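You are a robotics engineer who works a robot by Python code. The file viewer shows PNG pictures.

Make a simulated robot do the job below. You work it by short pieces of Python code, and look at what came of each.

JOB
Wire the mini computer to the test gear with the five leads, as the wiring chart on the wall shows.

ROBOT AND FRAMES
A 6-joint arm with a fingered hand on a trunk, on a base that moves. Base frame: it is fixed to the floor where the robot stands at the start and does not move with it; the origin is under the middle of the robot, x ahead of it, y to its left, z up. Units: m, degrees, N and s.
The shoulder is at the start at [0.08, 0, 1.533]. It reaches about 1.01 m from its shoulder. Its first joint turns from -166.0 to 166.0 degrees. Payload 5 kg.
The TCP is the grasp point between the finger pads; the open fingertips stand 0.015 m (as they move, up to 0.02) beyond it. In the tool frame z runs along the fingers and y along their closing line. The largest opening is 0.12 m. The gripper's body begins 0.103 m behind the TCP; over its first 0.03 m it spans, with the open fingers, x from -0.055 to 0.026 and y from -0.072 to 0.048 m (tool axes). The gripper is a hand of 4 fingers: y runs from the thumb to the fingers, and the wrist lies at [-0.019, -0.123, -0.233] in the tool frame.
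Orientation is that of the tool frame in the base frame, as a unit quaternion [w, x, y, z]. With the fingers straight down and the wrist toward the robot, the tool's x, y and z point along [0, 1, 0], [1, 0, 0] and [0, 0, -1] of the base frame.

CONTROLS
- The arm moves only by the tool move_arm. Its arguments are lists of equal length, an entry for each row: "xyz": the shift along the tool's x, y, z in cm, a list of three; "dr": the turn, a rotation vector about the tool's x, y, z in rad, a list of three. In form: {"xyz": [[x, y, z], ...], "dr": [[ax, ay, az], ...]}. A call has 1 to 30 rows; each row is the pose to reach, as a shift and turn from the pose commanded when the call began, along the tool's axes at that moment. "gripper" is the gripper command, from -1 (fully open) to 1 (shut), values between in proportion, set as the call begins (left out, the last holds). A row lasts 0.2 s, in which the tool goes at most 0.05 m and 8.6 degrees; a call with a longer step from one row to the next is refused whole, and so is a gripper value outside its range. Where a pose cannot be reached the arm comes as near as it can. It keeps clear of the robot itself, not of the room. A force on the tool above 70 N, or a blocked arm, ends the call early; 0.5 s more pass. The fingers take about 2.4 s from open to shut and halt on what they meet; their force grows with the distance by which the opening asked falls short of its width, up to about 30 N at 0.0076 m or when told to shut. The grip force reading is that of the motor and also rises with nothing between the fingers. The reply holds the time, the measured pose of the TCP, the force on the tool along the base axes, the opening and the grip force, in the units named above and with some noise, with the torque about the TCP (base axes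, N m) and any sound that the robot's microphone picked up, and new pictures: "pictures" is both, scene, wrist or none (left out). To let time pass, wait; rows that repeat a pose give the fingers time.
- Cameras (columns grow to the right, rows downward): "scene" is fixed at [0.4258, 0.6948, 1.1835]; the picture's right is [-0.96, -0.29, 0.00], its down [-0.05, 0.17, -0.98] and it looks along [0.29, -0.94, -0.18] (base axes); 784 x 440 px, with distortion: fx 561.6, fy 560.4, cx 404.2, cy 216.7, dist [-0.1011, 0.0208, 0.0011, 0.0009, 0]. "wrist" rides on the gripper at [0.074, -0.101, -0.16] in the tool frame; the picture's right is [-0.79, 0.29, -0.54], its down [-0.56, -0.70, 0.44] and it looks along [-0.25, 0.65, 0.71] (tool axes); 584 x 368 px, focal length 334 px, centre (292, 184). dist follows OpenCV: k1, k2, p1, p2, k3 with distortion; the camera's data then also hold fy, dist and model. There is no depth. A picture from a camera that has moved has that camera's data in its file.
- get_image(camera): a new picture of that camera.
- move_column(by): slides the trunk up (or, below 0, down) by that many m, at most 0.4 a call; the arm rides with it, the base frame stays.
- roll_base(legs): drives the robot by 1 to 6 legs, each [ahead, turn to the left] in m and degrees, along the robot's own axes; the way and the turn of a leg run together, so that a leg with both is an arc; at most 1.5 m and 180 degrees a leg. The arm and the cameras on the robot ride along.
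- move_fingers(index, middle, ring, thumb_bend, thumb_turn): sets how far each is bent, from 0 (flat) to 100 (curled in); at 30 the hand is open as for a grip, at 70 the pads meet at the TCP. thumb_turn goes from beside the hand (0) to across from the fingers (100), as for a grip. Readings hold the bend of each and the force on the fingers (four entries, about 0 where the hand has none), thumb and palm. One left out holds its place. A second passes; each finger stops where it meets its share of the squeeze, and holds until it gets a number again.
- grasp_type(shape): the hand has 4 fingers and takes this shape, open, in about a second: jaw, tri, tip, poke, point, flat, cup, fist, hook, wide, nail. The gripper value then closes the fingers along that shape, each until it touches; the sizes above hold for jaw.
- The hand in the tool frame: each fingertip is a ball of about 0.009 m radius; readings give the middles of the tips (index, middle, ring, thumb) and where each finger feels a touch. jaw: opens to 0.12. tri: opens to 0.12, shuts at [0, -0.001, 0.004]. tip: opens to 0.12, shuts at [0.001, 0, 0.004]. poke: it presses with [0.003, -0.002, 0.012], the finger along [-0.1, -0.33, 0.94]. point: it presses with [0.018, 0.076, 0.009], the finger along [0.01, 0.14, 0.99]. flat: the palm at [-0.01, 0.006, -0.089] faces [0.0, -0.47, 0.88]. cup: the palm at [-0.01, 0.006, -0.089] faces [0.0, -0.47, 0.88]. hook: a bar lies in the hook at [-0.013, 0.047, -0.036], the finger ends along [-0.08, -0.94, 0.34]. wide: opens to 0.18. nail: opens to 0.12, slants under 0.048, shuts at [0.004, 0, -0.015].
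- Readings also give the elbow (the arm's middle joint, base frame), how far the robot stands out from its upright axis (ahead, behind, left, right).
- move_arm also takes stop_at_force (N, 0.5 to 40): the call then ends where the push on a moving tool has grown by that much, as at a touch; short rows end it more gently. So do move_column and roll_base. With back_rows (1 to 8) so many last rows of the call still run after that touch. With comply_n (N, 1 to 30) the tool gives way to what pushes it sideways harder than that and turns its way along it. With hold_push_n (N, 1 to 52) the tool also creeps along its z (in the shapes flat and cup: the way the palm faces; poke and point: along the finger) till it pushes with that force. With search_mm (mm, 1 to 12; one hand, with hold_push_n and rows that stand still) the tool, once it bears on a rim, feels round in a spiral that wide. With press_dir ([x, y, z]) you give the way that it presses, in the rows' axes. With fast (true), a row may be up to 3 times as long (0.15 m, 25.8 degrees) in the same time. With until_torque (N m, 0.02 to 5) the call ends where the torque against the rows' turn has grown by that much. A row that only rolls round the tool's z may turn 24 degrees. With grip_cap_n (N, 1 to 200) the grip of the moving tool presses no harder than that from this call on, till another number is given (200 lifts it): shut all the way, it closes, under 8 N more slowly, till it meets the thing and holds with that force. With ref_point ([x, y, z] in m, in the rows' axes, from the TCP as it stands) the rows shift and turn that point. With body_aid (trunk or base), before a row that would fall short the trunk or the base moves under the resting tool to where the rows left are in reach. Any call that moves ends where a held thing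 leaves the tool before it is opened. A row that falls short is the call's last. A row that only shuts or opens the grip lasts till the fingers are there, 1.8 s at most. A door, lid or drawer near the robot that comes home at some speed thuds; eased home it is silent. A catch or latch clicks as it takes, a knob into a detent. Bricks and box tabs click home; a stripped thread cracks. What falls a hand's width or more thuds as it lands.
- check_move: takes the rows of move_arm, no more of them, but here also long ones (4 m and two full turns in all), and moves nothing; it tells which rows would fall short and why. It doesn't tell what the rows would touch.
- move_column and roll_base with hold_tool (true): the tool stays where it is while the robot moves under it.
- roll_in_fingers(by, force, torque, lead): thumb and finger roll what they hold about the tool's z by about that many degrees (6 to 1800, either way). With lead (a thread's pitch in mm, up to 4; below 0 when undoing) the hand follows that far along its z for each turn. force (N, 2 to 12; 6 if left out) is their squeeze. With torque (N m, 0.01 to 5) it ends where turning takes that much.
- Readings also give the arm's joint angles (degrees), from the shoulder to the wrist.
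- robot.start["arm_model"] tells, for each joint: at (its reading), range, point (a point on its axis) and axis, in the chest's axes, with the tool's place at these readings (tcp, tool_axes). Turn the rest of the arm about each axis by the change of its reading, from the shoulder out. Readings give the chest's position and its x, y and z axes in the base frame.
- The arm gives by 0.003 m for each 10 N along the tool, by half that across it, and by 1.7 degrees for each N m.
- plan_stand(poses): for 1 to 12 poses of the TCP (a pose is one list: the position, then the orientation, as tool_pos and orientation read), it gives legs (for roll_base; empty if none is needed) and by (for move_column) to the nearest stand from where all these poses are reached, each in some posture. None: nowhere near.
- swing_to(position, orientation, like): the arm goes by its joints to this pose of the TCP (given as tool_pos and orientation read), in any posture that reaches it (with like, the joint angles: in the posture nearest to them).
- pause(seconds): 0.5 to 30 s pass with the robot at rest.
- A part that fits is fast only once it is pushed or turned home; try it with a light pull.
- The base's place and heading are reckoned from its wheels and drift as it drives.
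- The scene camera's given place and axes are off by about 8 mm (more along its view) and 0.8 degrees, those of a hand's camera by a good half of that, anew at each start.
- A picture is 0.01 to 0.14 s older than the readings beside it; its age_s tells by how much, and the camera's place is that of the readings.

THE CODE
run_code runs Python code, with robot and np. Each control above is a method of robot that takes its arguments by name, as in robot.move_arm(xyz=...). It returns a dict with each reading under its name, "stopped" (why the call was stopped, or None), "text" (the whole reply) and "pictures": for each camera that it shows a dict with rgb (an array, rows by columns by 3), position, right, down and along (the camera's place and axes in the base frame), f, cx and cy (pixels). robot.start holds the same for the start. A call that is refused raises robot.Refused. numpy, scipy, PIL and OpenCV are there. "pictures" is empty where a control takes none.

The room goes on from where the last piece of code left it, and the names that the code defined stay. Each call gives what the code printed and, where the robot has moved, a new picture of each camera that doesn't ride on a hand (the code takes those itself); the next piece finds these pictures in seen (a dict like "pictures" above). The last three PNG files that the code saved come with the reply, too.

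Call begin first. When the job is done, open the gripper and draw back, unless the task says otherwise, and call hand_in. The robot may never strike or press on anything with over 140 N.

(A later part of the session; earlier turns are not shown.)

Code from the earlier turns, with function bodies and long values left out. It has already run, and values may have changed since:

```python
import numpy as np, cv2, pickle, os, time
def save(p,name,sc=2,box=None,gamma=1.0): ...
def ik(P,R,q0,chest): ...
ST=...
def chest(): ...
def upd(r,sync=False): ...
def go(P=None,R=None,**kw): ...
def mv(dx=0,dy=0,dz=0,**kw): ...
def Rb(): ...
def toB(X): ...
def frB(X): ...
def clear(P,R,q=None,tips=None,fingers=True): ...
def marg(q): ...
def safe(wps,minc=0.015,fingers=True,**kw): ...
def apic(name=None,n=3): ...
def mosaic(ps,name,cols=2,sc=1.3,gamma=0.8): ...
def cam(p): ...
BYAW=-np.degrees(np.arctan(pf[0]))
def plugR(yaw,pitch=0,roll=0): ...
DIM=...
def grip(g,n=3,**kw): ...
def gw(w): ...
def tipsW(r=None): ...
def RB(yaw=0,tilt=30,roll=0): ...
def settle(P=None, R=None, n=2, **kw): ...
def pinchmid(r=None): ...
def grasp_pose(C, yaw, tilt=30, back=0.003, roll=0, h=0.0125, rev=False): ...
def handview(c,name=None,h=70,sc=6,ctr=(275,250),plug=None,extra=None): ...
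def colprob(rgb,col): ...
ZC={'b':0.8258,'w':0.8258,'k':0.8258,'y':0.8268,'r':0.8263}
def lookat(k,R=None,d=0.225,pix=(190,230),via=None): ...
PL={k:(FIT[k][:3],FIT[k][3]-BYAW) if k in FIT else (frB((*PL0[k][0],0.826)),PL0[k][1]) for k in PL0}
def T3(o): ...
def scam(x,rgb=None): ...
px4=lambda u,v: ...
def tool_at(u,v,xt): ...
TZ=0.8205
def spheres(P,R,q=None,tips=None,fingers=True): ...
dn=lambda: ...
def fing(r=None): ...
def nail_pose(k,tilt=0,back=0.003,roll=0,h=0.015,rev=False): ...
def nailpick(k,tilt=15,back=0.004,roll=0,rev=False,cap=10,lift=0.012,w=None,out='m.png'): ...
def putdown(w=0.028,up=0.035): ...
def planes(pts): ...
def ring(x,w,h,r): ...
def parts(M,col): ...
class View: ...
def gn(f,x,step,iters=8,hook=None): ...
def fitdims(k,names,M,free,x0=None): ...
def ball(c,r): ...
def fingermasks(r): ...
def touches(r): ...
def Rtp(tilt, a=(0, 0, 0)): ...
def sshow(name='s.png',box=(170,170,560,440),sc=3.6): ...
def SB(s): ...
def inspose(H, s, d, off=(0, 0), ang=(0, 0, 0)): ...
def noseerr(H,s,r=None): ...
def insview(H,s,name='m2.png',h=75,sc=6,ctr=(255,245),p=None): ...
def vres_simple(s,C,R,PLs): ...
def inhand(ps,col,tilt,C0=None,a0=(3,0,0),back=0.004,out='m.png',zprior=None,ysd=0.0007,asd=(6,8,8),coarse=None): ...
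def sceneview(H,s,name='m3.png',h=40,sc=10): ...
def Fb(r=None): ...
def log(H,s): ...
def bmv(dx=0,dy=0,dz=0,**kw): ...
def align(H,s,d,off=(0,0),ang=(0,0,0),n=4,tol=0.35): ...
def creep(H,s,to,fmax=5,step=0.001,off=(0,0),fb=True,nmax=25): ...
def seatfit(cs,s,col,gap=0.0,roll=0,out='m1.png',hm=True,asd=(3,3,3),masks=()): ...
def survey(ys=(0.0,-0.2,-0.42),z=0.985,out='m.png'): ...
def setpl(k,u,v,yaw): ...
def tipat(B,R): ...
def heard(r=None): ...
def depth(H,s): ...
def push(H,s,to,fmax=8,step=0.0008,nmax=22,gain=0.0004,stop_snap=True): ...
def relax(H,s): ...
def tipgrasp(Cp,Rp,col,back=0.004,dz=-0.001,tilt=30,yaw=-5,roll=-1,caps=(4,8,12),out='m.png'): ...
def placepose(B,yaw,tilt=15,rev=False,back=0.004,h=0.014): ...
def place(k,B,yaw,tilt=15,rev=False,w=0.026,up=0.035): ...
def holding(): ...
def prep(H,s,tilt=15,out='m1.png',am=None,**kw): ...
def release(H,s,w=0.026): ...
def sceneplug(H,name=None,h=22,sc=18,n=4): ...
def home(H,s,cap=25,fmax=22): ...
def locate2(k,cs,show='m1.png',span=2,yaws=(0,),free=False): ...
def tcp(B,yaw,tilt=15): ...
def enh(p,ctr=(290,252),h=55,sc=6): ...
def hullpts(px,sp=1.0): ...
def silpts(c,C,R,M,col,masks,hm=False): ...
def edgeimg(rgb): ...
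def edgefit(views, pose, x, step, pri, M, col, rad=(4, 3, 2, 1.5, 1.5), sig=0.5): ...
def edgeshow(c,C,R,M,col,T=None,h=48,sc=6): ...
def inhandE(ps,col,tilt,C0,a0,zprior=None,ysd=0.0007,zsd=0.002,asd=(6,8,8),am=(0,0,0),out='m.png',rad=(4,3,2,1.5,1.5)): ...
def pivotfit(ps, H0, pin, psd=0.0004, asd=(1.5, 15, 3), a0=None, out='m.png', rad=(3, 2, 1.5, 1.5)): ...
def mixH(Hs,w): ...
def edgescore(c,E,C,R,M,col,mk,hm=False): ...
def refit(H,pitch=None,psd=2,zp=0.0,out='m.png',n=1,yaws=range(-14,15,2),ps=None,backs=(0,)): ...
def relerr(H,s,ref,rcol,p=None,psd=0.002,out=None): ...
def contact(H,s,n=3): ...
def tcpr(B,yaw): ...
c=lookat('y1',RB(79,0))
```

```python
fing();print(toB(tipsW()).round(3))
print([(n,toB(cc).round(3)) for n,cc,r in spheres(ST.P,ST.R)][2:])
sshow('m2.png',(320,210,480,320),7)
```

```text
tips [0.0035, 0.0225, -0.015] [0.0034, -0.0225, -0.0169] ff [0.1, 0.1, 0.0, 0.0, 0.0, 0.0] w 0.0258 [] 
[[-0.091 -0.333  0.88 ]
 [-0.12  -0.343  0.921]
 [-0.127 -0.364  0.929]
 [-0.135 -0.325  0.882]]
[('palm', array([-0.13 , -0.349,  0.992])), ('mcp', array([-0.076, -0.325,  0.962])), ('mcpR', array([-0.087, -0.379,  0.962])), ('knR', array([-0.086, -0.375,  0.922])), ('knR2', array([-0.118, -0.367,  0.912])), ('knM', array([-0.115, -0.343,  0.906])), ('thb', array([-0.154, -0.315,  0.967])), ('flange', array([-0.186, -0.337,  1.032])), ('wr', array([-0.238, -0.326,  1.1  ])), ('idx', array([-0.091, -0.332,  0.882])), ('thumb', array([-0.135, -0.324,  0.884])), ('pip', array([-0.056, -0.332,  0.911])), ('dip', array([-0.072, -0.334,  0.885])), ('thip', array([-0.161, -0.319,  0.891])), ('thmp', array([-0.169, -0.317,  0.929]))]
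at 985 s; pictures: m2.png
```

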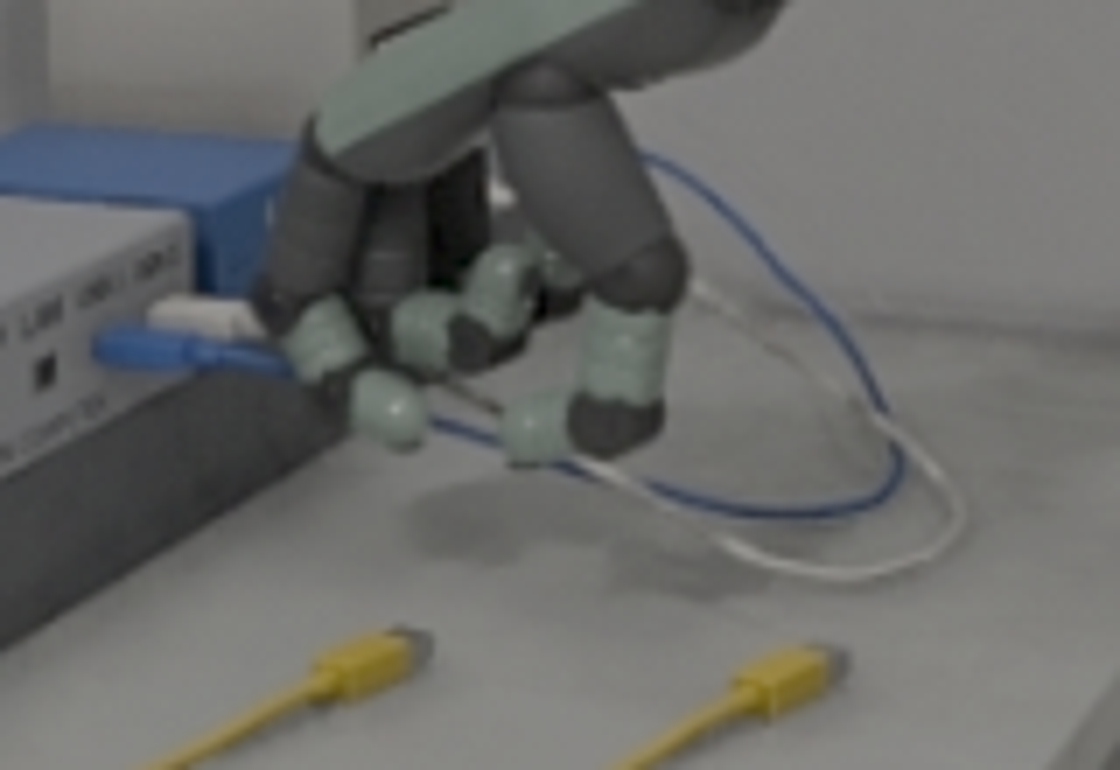

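```python
bmv(0,0.035,0,step=0.015)
nailpick('y1',0,0.002,rev=True,cap=9)
```

```text
sim: clear (0.025, 'idx', 'table') margin 52.1 err 0.0 q [  4.   8.   0.  92.  -7. -63.  11.]
  tips [0.0037, 0.0213, -0.016] [0.0034, -0.0225, -0.0169] ff [3.4, 0.0, 0.1, 0.1, 0.1, 0.0] w 0.0261 ['touch: [[0.009, 0.0159, -0.0064], -, -, -]'] 
  z [0.8279 0.8287]
  tips [0.0053, 0.0127, -0.0158] [0.0029, -0.0163, -0.0161] ff [6.2, 0.0, 0.0, 0.0, 3.3, 0.0] w 0.0113 ['touch: [[0.0059, 0.0106, -0.0111], -, -, [0.0036, -0.0084, -0.0171]]'] 
  z [0.8283 0.8285]
  tips [0.0052, 0.0134, -0.0149] [0.0029, -0.0163, -0.0161] ff [2.8, 0.0, 0.0, 0.1, 2.8, 0.1] w 0.0111 ['touch: [[0.0059, 0.0058, -0.0163], -, -, [0.003, -0.0077, -0.0168]]'] 
  tips [0.0052, 0.0134, -0.0149] [0.0029, -0.0163, -0.0161] ff [7.1, 0.0, 0.0, 0.0, 7.1, 0.0] w 0.0098 ['touch: [[0.0029, 0.0061, -0.0146], -, -, [0.0022, -0.0075, -0.0151]]']
at 996 s; pictures: scene, m.png
```

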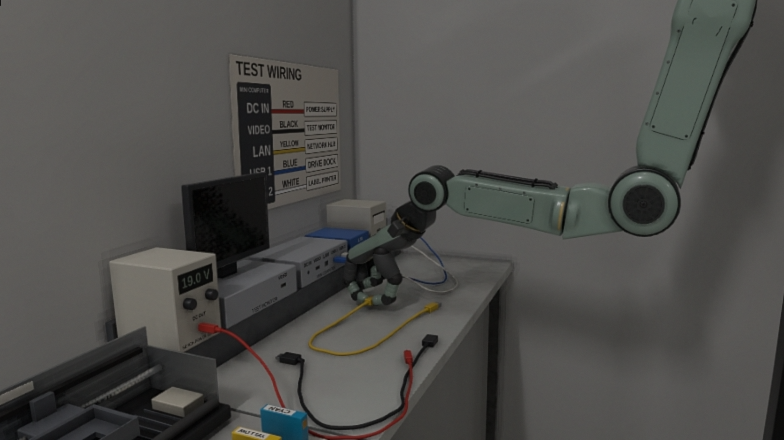

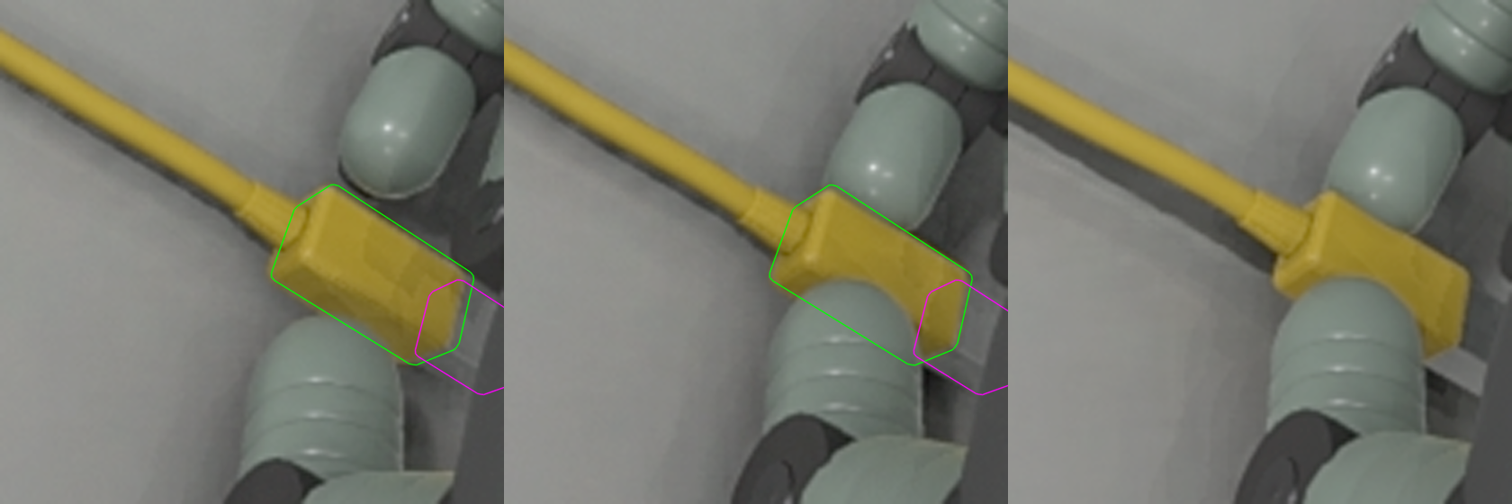

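```python
safe([tcpr((-0.125,-0.265,0.85),-90),tcpr((-0.14,-0.255,0.85),-55),tcpr((-0.11,-0.245,0.85),-20),tcpr((-0.08,-0.24,0.85),0)],step=0.012,dstep=5,quiet=True,minc=0.008);fing()
place('y1',(-0.078,-0.24),0,0,rev=True,w=0.025,up=0.03)
safe([tcp((-0.12,-0.22,0.90),160,0),tcp((-0.16,-0.2,0.97),90,10),tcp((-0.16,-0.22,0.98),20,25)],quiet=True,minc=0.008)
upd(robot.grasp_type(shape='tip'));grip(gw(0.025),8,grip_cap_n=200);fing()
c=lookat('y1',RB(0,30));locate2('y1',[c],yaws=(-24,-16,-8,0,8),span=3)
save(c['rgb'],'m2.png',1.5)
```

```text
sim: clear (0.0156, 'thumb', 'table') margin 26.4 err 0.0 q [  12.   39.    0.   41.   36.  -89. -104.]
  tips [0.0048, 0.0112, -0.0153] [0.0029, -0.0163, -0.0161] ff [7.6, 0.1, 0.0, 0.0, 7.5, 0.0] w 0.0099 ['touch: [[0.0034, 0.0062, -0.0132], -, -, [0.0019, -0.0081, -0.0157]]'] 
sim: clear (0.0236, 'mcpR', 'pc') margin 25.1 err 0.0 q [  12.   38.    0.   44.   36.  -90. -103.]
  tips [0.0048, 0.0112, -0.0153] [0.0029, -0.0163, -0.0161] ff [7.6, 0.0, 0.1, 0.0, 7.6, 0.0] w 0.0099 ['touch: [[0.0031, 0.0058, -0.0126], -, -, [0.002, -0.008, -0.0157]]'] 
down at [0.83   0.8307] [-0.7, 0.7, -0.9]
sim: clear (0.0366, 'knR', 'pc') margin 21.8 err 0.0 q [-15.   2.   0. 115. -35. -90.  86.]
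  tips [0.0018, 0.0211, 0.0045] [-0.0001, -0.0216, 0.0037] ff [0.1, 0.0, 0.1, 0.0, 0.0, 0.1] w 0.0245 [] 
sim: clear (0.0314, 'thumb', 'table') margin 26.9 err 0.0 q [-20.   2.   0.  96. -45. -87. 120.]
y1 [-0.0771 -0.2367  0.827 ] -32.7 [] res 7.07
at 1020 s; pictures: scene, m1.png, m2.png
```

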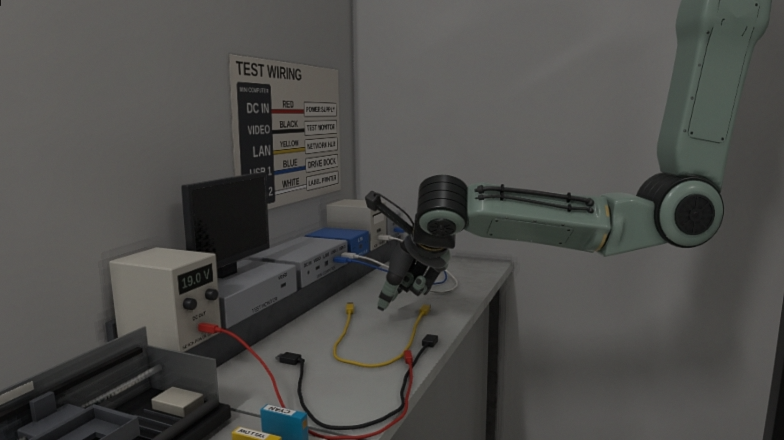

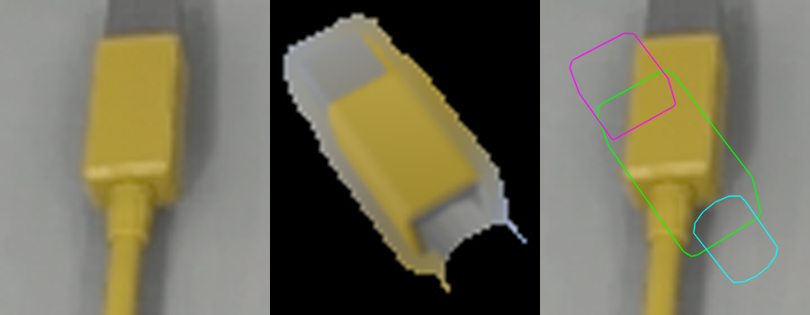

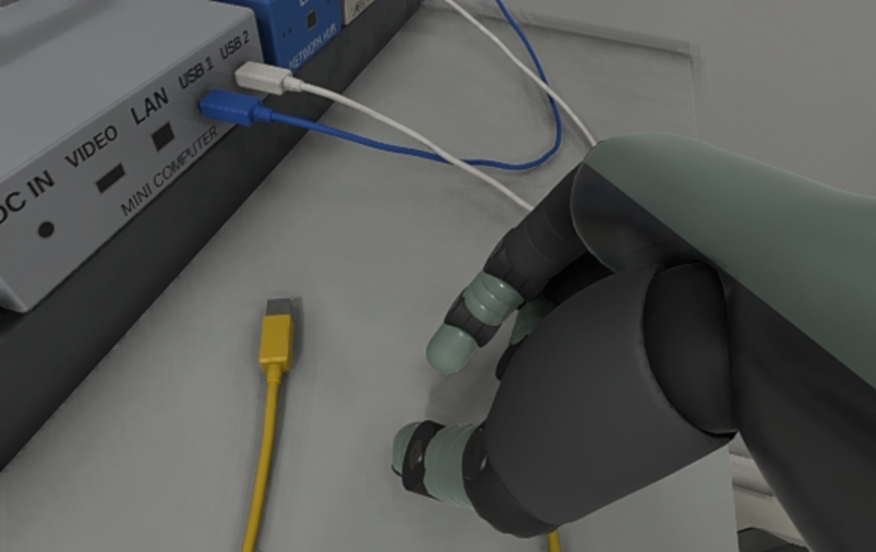

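```python
safe([(ST.P+[0,0,0.06],ST.R)],quiet=True)
survey((-0.42,-0.22,-0.02))
```

```text
sim: clear (0.0614, 'thumb', 'table') margin 21.1 err 0.0 q [-20.   3.   0. 104. -45. -94. 113.]
sim: clear (0.0995, 'thumb', 'table') margin 21.8 err 0.0 q [ 43.   3.   0. 121.  19. -90.  -7.]
sim: clear (0.1511, 'thumb', 'table') margin 13.0 err 0.0 q [ 10.  -9.   0. 134.  -1. -87.  20.]
sim: clear (0.1511, 'thumb', 'table') margin 12.7 err 0.0 q [-29.  -3.   0. 128. -24. -93.  51.]
at 1028 s; pictures: scene, m.png
```

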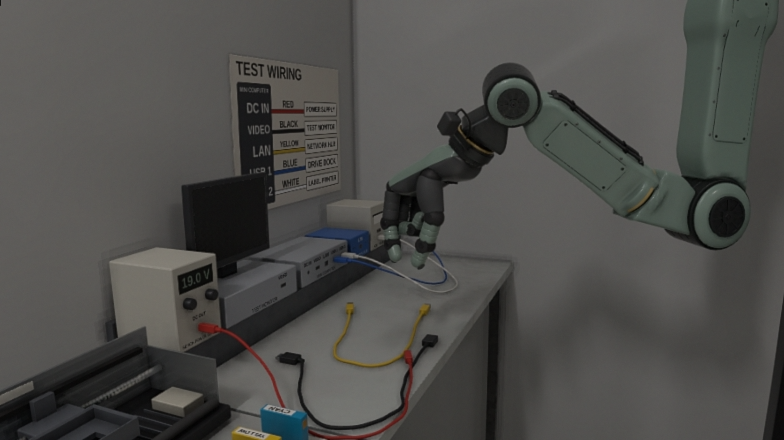

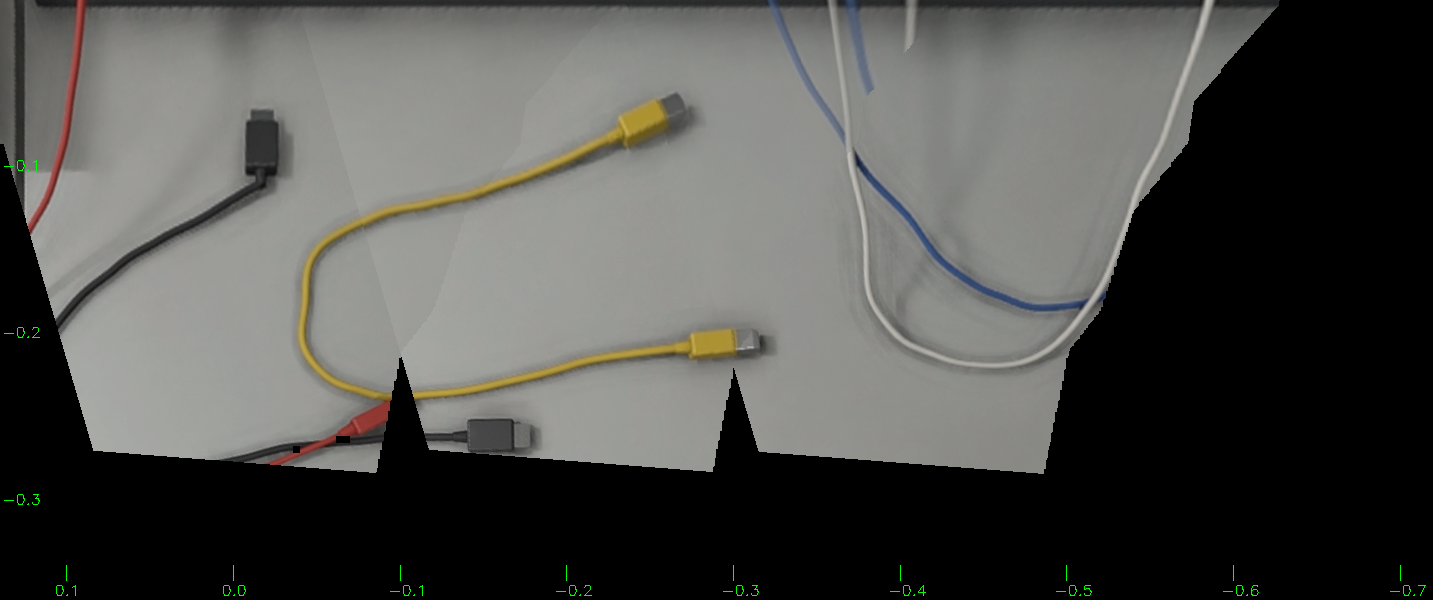

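```python
setpl('y1',643,122,-64);setpl('y2',713,343,-88);setpl('k1',262,145,-1)
c=lookat('y2',RB(92,0),via=[(frB((-0.22,-0.25,0.95)),RB(85,5))]);locate2('y2',[c],yaws=(-4,0,4))
for B,yaw in[((-0.08,-0.46),0),((-0.08,-0.46),-15),((-0.09,-0.45),-25)]:
    P,R=grasp_pose(frB((B[0],B[1],0.827)),yaw,0,0.002,0,0.011,True);q,e=ik(P,R,ST.last['joint angles'],chest());print(round(e,4),round(marg(q)),q.round(0),clear(P+[0,0,0.02],R,q))
```

```text
sim: clear (0.0331, 'thumb', 'table') margin 18.0 err 0.0 q [ 21.  -3.   0. 108.  13. -71. -22.]
y2 [-0.2068 -0.2874  0.827 ] -83.5 [] res 3.45
0.0225 10 [  30.   55.    0.   12.   32.  -82. -127.] (0.021, 'thumb', 'table')
0.0077 10 [  32.   54.    0.   12.   36.  -78. -117.] (0.021, 'thumb', 'table')
0.0 31 [  32.   42.    0.   36.   37.  -84. -102.] (0.021, 'thumb', 'table')
at 1031 s; pictures: scene, m1.png
```

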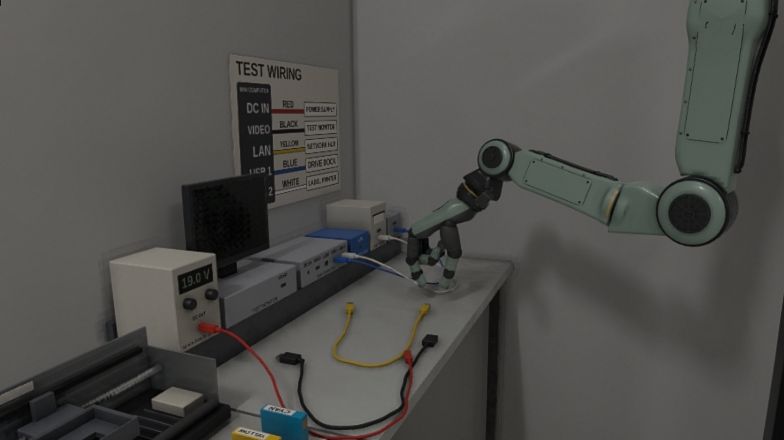

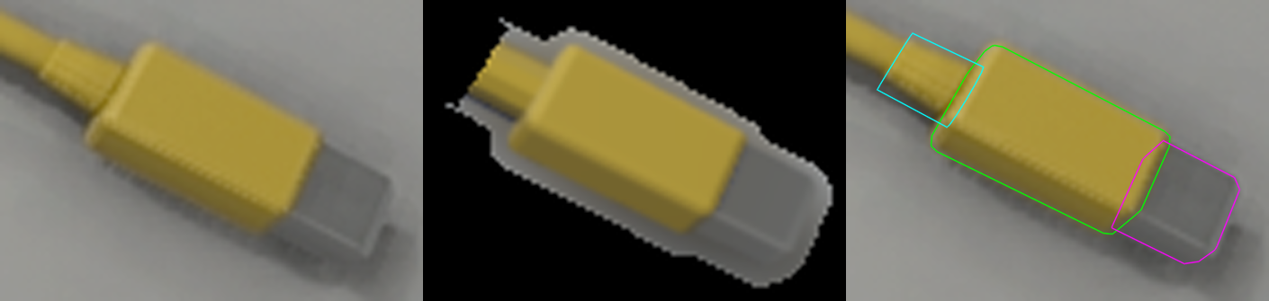

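```python
src='''
def tippick(k,tilt=30,back=0.004,roll=0,rev=False,cap=10,lift=0.012,out='m.png',dyaw=0):
    P,R=grasp_pose(PL[k][0],PL[k][1]+dyaw,tilt,back,roll,0.015,rev);P=P+R@[0,0.001,0]
    safe([(P+[0,0,0.02],R)],quiet=True,minc=0.008)
    settle(P,R,step=0.008)
    pl=(PL[k][0],plugR(PL[k][1]+BYAW),DIM[k[0]])
    go(hold=6,hold_push_n=3,press_dir=dn(),quiet=True);fing();print('  z',tipsW()[[0,3],2]-TZ)
    ims=[handview(cam(apic(n=1)),sc=4,plug=pl)]
    go(hold=8,hold_push_n=3,press_dir=dn(),gripper=1,grip_cap_n=5,quiet=True);fing();print('  z',tipsW()[[0,3],2]-TZ)
    ims.append(handview(cam(apic(n=1)),sc=4,plug=pl))
    r=mv(dz=lift,step=0.004,hold=1,quiet=True);fing()
    if not r['stopped'] and cap>5: grip(1,6,grip_cap_n=cap);fing()
    ims.append(handview(cam(apic('held')),sc=4))
    mosaic(ims,out,3,0.9,1)
'''
open('lib25.py','w').write(src);exec(src)
bmv(0,0.03,0,step=0.015)
tippick('y2',0,0.002,rev=True,cap=8,dyaw=-3)
```

```text
sim: clear (0.025, 'thumb', 'table') margin 37.3 err 0.0 q [ 12.  -5.   0. 110.   9. -69. -15.]
  tips [0.0008, 0.0216, 0.0052] [-0.0001, -0.0216, 0.0037] ff [2.5, 0.1, 0.1, 0.0, 1.7, 0.0] w 0.0236 ['touch: [[0.0051, 0.0231, 0.0157], -, -, [0.0051, -0.027, 0.0158]]'] 
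  z [0.009  0.0106]
  tips [0.0019, 0.0126, 0.0058] [-0.0006, -0.0148, 0.0038] ff [10.2, 0.0, 0.0, 0.0, 6.7, 0.1] w 0.0044 ['touch: [[0.0031, 0.0107, 0.0084], -, -, [0.0014, -0.0074, 0.0039]]'] 
  z [0.0094 0.0115]
  tips [0.0019, 0.0126, 0.0058] [-0.0006, -0.0148, 0.0038] ff [6.1, 0.0, 0.0, 0.1, 6.1, 0.1] w 0.0044 ['touch: [[0.0009, 0.0073, 0.0069], -, -, [0.001, -0.0069, 0.0051]]'] 
  tips [0.0019, 0.0126, 0.0058] [0.0001, -0.0132, 0.0036] ff [9.2, 0.0, 0.0, 0.0, 9.0, 0.1] w 0.0039 ['touch: [[0.0005, 0.0071, 0.0044], -, -, [0.0008, -0.0069, 0.0036]]']
at 1041 s; pictures: scene, m.png
```

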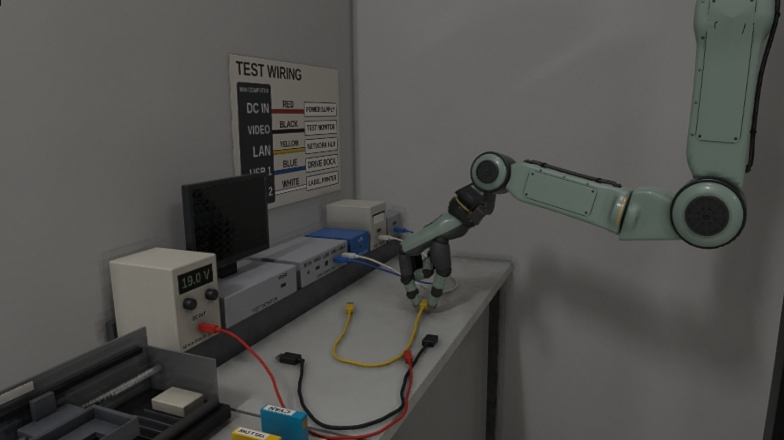

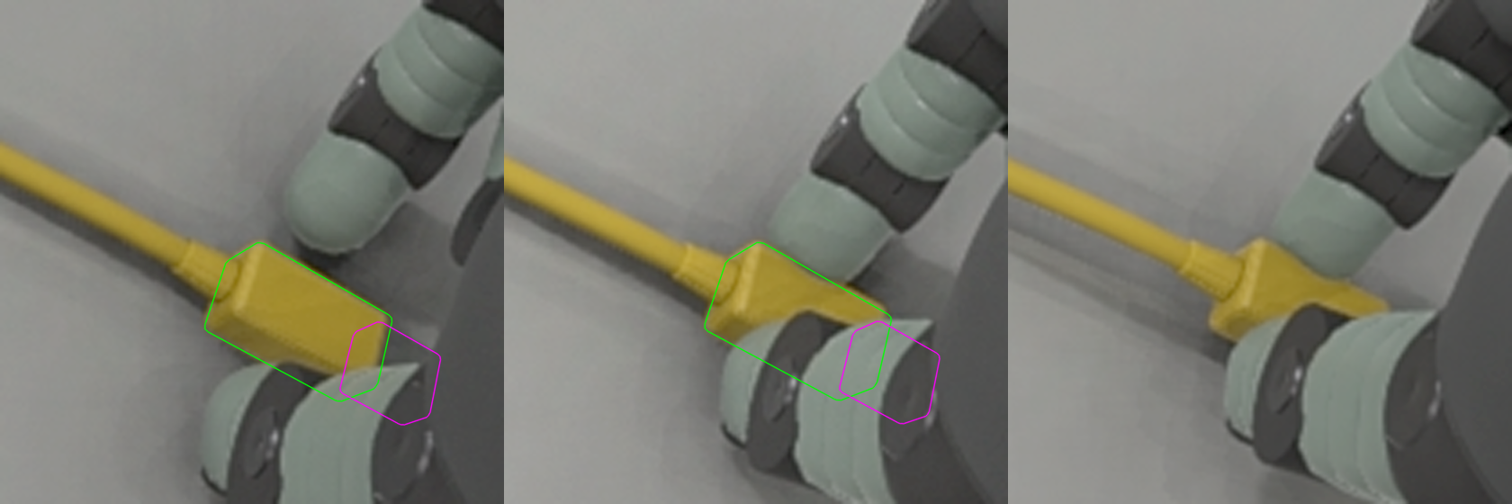

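```python
def tcpt(B,yaw,tilt=0):
    R=RB(yaw,tilt);return frB(B)-R@np.array([0.0008,-0.001,0.004]),R
safe([tcpt((-0.225,-0.33,0.855),92),tcpt((-0.235,-0.40,0.86),100),tcpt((-0.21,-0.445,0.865),125),tcpt((-0.15,-0.455,0.865),150),tcpt((-0.10,-0.452,0.855),157)],step=0.012,dstep=5,quiet=True,minc=0.008);fing()
sshow('m2.png',(300,220,500,380),5);save(apic()['rgb'],'m1.png',1.5)
```

```text
sim: clear (0.0192, 'idx', 'table') margin 18.5 err 0.0 q [  33.   40.    0.   45.   37.  -90. -100.]
  tips [0.0019, 0.0126, 0.0058] [0.0001, -0.0132, 0.0036] ff [9.2, 0.1, 0.1, 0.1, 9.3, 0.1] w 0.0048 ['touch: [[0.0017, 0.0066, 0.0065], -, -, [0.001, -0.0066, 0.0038]]']
at 1046 s; pictures: scene, m2.png, m1.png
```

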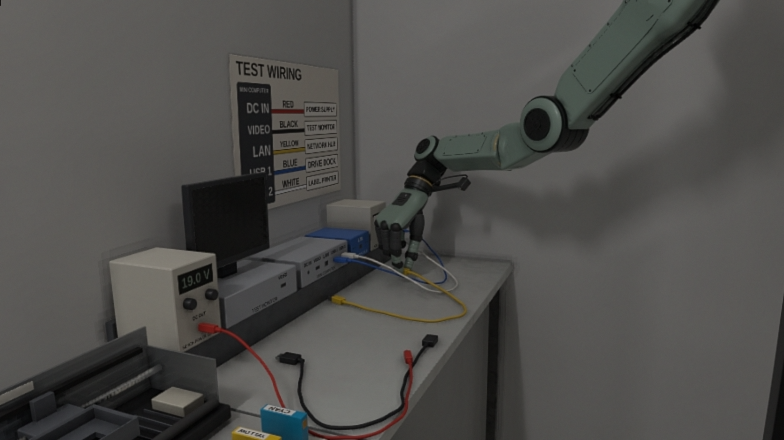

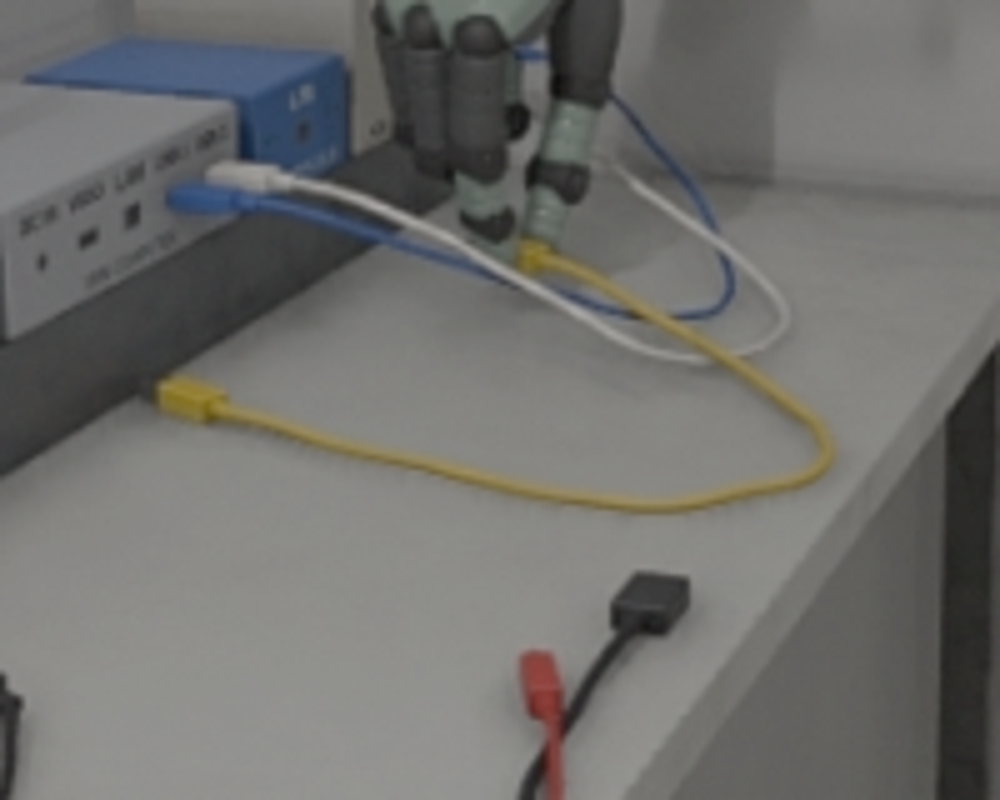

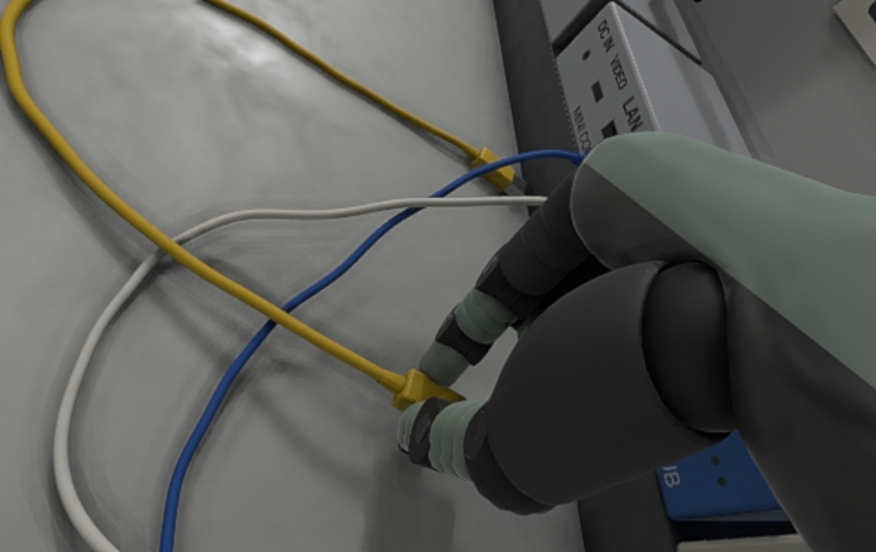

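```python
P,R=tcpt((-0.105,-0.455,0.836),157);safe([(P,R)],step=0.006,quiet=True,minc=0.0)
putdown(0.025,0.05)
safe([tcpt((-0.14,-0.44,0.94),140),tcpt((-0.2,-0.42,0.97),80,10)],quiet=True,minc=0.01)
survey((-0.42,-0.22))
```

```text
sim: clear (0.0052, 'idx', 'table') margin 27.2 err 0.0 q [  33.   40.    0.   41.   37.  -88. -102.]
down at [0.8302 0.8325] [0.0, 1.1, 2.2]
sim: clear (0.0718, 'knR', 'pc') margin 14.1 err 0.0 q [ 34.   6.   0. 116.  21. -89. -13.]
sim: clear (0.1417, 'mcpR', 'side') margin 24.7 err 0.0 q [ 43.   3.   0. 121.  19. -90.  -6.]
sim: clear (0.1509, 'thumb', 'table') margin 12.8 err 0.0 q [ 10.  -9.   0. 134.  -1. -87.  20.]
at 1060 s; pictures: scene, m.png
```

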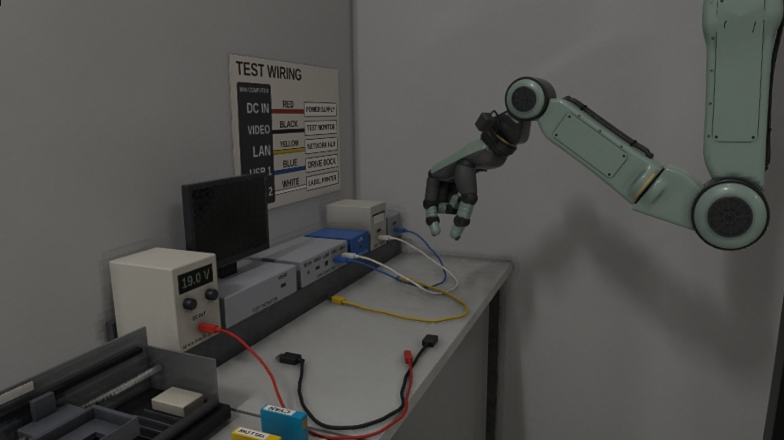

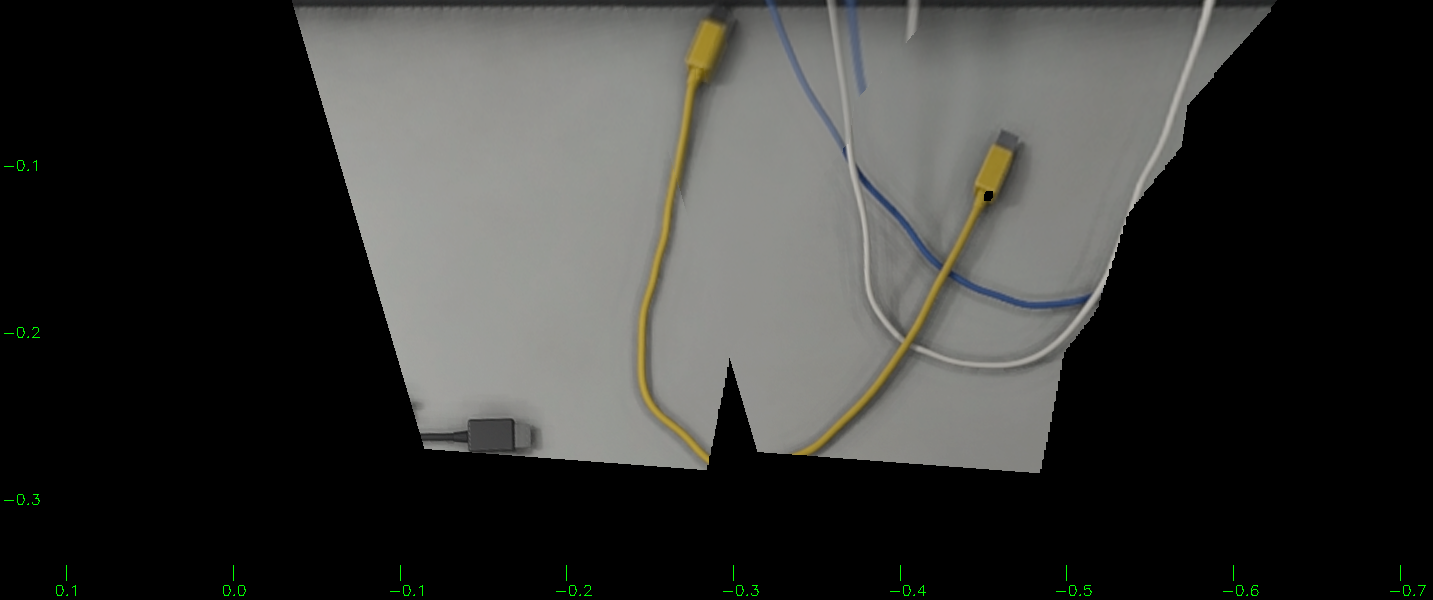

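```python
setpl('y1',706,48,-24);setpl('y2',994,172,-23)
safe([(frB((-0.16,-0.25,0.97)),RB(10,25))],quiet=True,minc=0.01)
P,R=grasp_pose(PL['y1'][0],-24,30,0.005,0,0.015)
safe([(P+Rb()@[-0.03,0.01,0.06],R),(P+Rb()@[-0.022,-0.006,0.024],R)],quiet=True,minc=0.008,hold=2,step=0.02)
c=cam(apic());locate2('y1',[c],yaws=(-5,0,5),span=3);save(c['rgb'],'m2.png',1.5)
```

```text
sim: clear (0.1361, 'thumb', 'table') margin 14.7 err 0.0 q [-13.   3.   0. 114. -39. -95.  92.]
sim: clear (0.0287, 'thumb', 'table') margin 17.1 err 0.0 q [-12.  25.   0.  63. -46. -92. 138.]
y1 [-0.0294 -0.2824  0.827 ] -22.5 [] res 3.18
at 1065 s; pictures: scene, m1.png, m2.png
```

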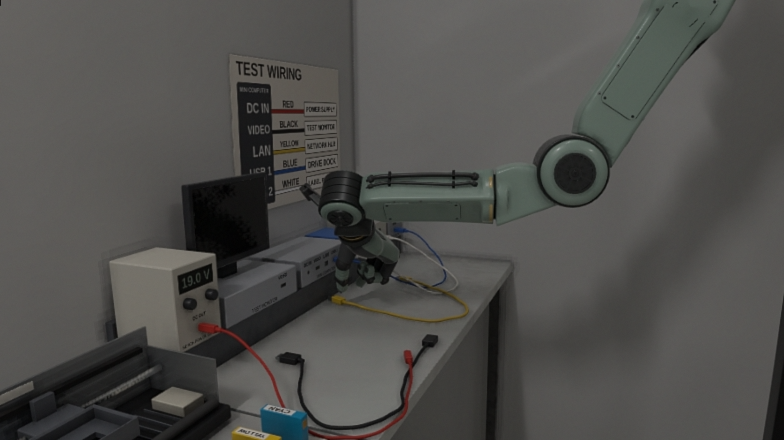

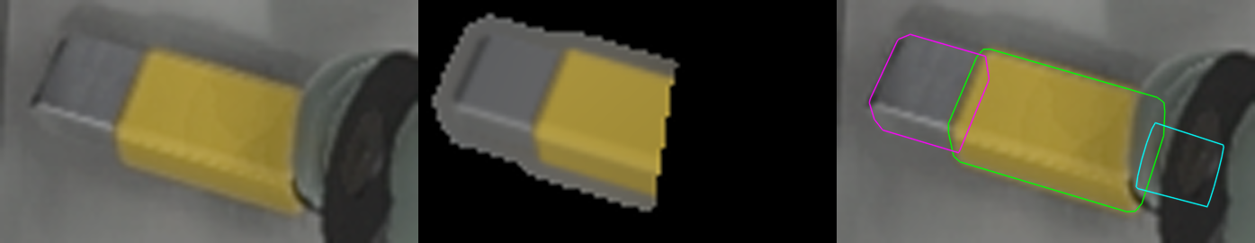

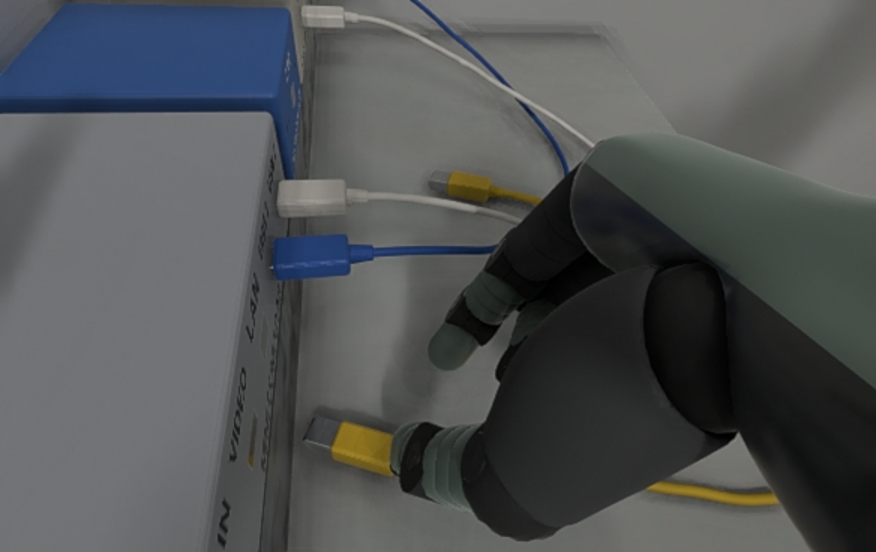

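```python
tippick('y1',30,0.005,cap=9,dyaw=-3)
t=np.array(ST.last['fingertips']);mid=(t[0]+t[3])/2
H0=inhandE([ST.pics['held']],'y',30,mid+Rtp(30)@[0.005,0.0,-0.004],(3,0,0),zprior=0.004,zsd=0.001,asd=(3,3,3),am=(3,0,0),out='m1.png')
H1=inhand([ST.pics['held']],'y',30,H0['C'],H0['a'],zprior=0.004,out='m2.png')
```

```text
sim: clear (0.0152, 'thumb', 'riser') margin 24.8 err 0.0 q [-12.  31.   0.  54. -46. -90. 142.]
  tips [0.0015, 0.023, 0.0054] [0.0002, -0.0223, 0.0029] ff [0.0, 0.0, 0.0, 0.0, 2.7, 0.1] w 0.0262 ['touch: [-, -, -, [-0.0073, -0.0238, 0.0143]]'] 
  z [0.0102 0.0118]
  tips [0.0021, 0.0138, 0.0049] [0.0015, -0.0166, 0.0039] ff [3.8, 0.1, 0.1, 0.0, 6.4, 0.0] w 0.0098 ['touch: [[0.0014, 0.0058, 0.0044], -, -, [-0.0005, -0.0123, 0.0088]]'] 
  z [0.0107 0.0114]
  tips [0.0021, 0.0138, 0.0049] [0.0013, -0.0173, 0.0047] ff [2.4, 0.1, 0.0, 0.1, 2.5, 0.1] w 0.0107 ['touch: [[0.0009, 0.006, 0.0043], -, -, [0.0023, -0.0086, 0.0051]]'] 
  tips [0.0021, 0.0138, 0.0049] [0.0007, -0.0157, 0.0039] ff [3.5, 0.2, 0.0, 0.0, 3.3, 0.1] w 0.0084 ['touch: [[0.0013, 0.0066, 0.0046], -, -, [0.0023, -0.0087, 0.0058]]'] 
edge C [ 2.7 -1.3 11.4] ypr [ 2.9 -2.2 -2.6] sd [0.3 0.4 0.7 1.2 2.1 2.5] nose [24.5 -2.6 25.1] pinch in plug [-4.9 -0.6  5.2] res 0.353
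inhand C [ 3.7 -2.4 11.2] ypr [10.3 -0.5 -7.3] sd [0.1 0.2 0.3 0.5 0.8 1.2] nose [25.6 -7.  24.1] pinch in plug [-5.7 -1.2  4.6] res 5.22
at 1075 s; pictures: scene, m.png, m1.png, m2.png
```

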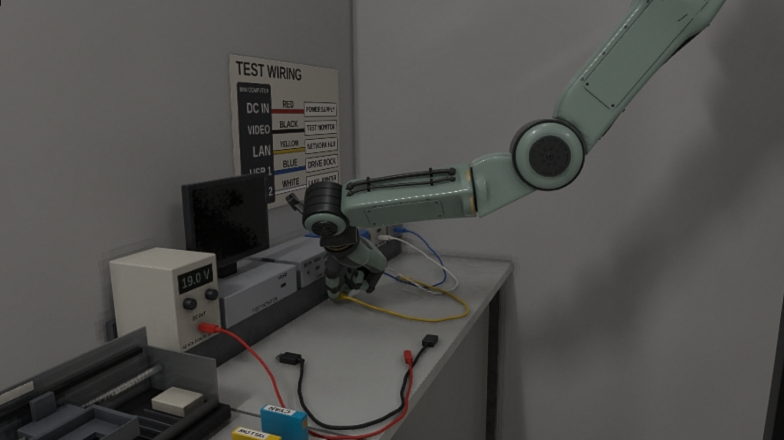

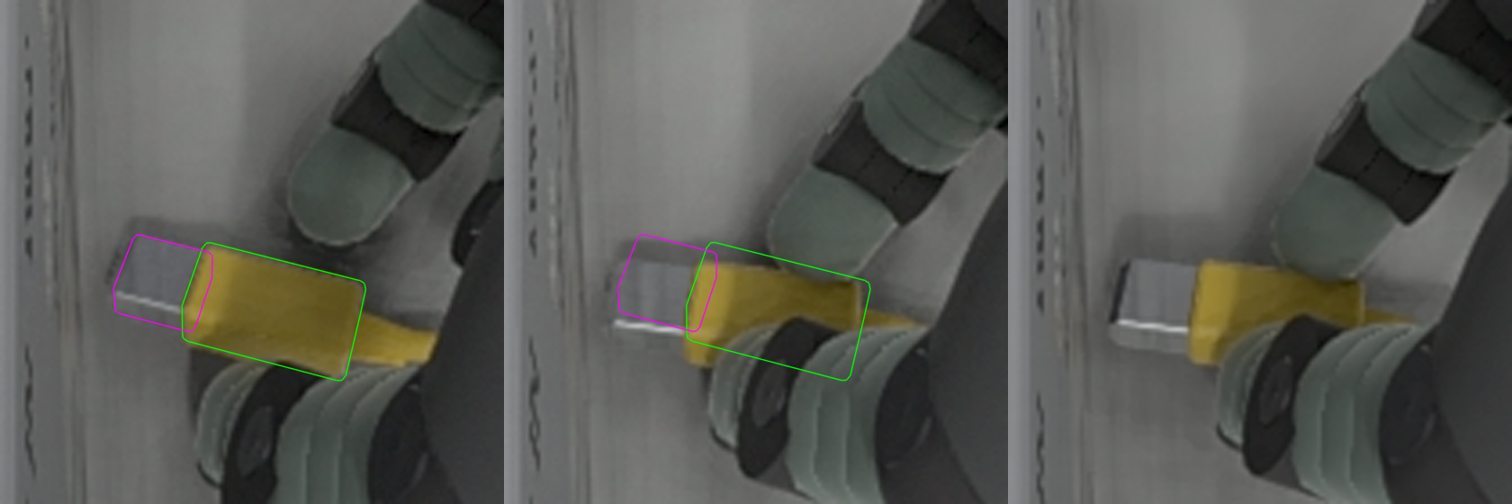

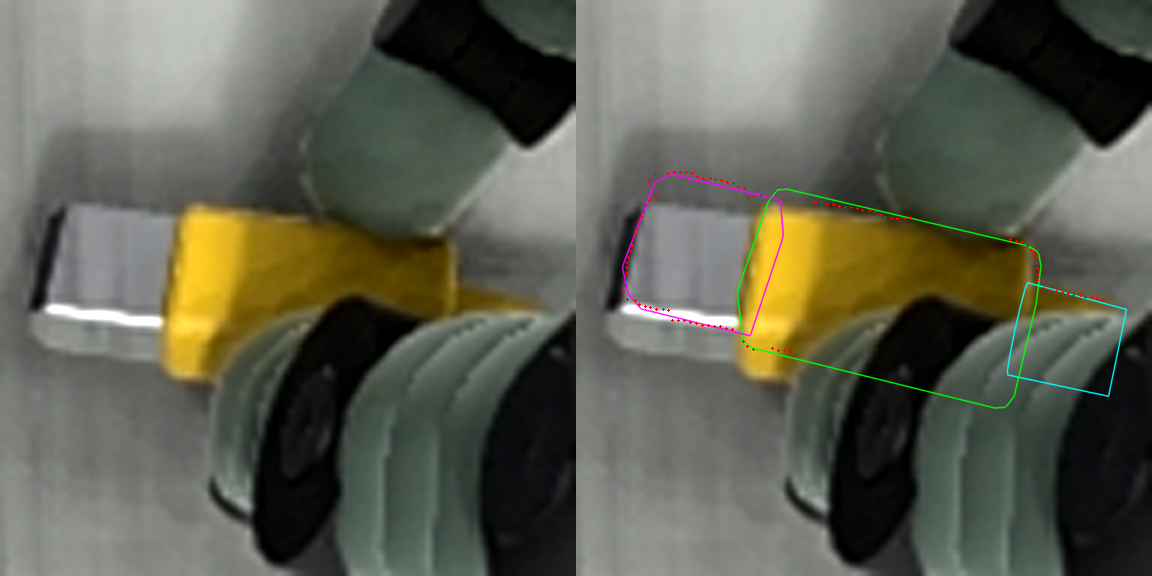

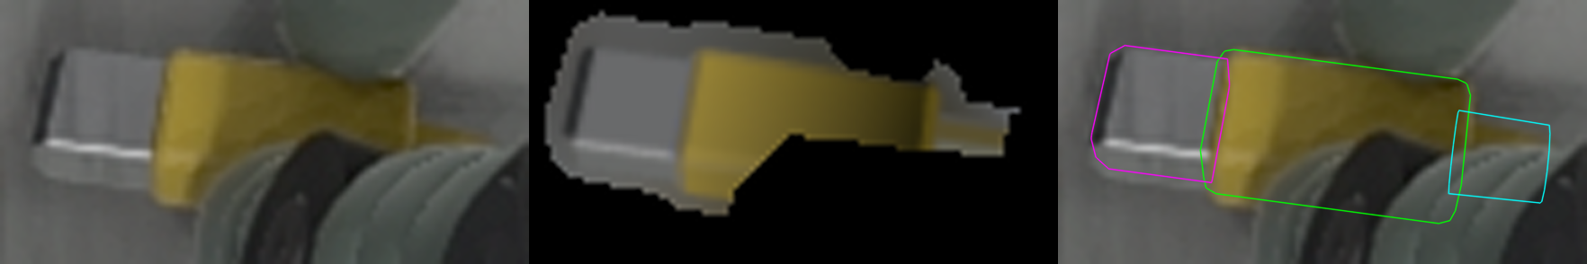

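```python
H0=refit(H1,0,zp=0.0045,out='m1.png',ps=[ST.pics['held']]);log(H0,'lan')
def plugpose(H,B,yaw,z,pitch=0):
    R=Rb()@plugR(yaw,pitch)@H['R'].T;return frB((B[0],B[1],z))-R@H['C'],R
P,R=tcpt((-0.062,-0.272,0.842),-22,30)
safe([(P,R)],step=0.008,quiet=True,minc=0.004);fing()
go(ST.P+[0,0,-0.005],step=0.004,quiet=True)
putdown(0.025,0.024)
bmv(-0.02,-0.004,0,hold=2)
c=cam(apic());PL['y1']=(frB((-0.057,-0.273,ZC['y'])),-10);locate2('y1',[c],yaws=(-10,-5,0,5,10),span=3,show='m.png');save(c['rgb'],'m2.png',1.5)
```

```text
edge C [ 3.7 -2.9 11.3] ypr [11.1  1.1 -5.7] sd [0.2 0.3 0.6 1.  1.7 1.7] nose [25.9 -7.8 23.5] pinch in plug [-5.6 -1.5  4.8] res 0.346
nose [ -3.9   6.7 -57.9] ang [-14.4   1.1  -5.6] F [ 0.2  0.  -0.2] ff 3.5 3.3 tips [  2.1  13.8   4.9   0.7 -15.7   3.9]  
sim: clear (0.0117, 'thumb', 'table') margin 25.0 err 0.0 q [-14.  24.   0.  62. -46. -90. 139.]
  tips [0.0021, 0.0138, 0.0049] [0.0007, -0.0157, 0.0039] ff [3.5, 0.0, 0.0, 0.1, 3.4, 0.1] w 0.0084 ['touch: [[0.0004, 0.0055, 0.0044], -, -, [0.0015, -0.0076, 0.0059]]'] 
down at [0.8315 0.8319] [-0.6, 0.2, 2.2]
y1 [-0.0574 -0.2737  0.827 ] -11.5 [] res 3.09
at 1083 s; pictures: scene, m1.png, m.png, m2.png
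```

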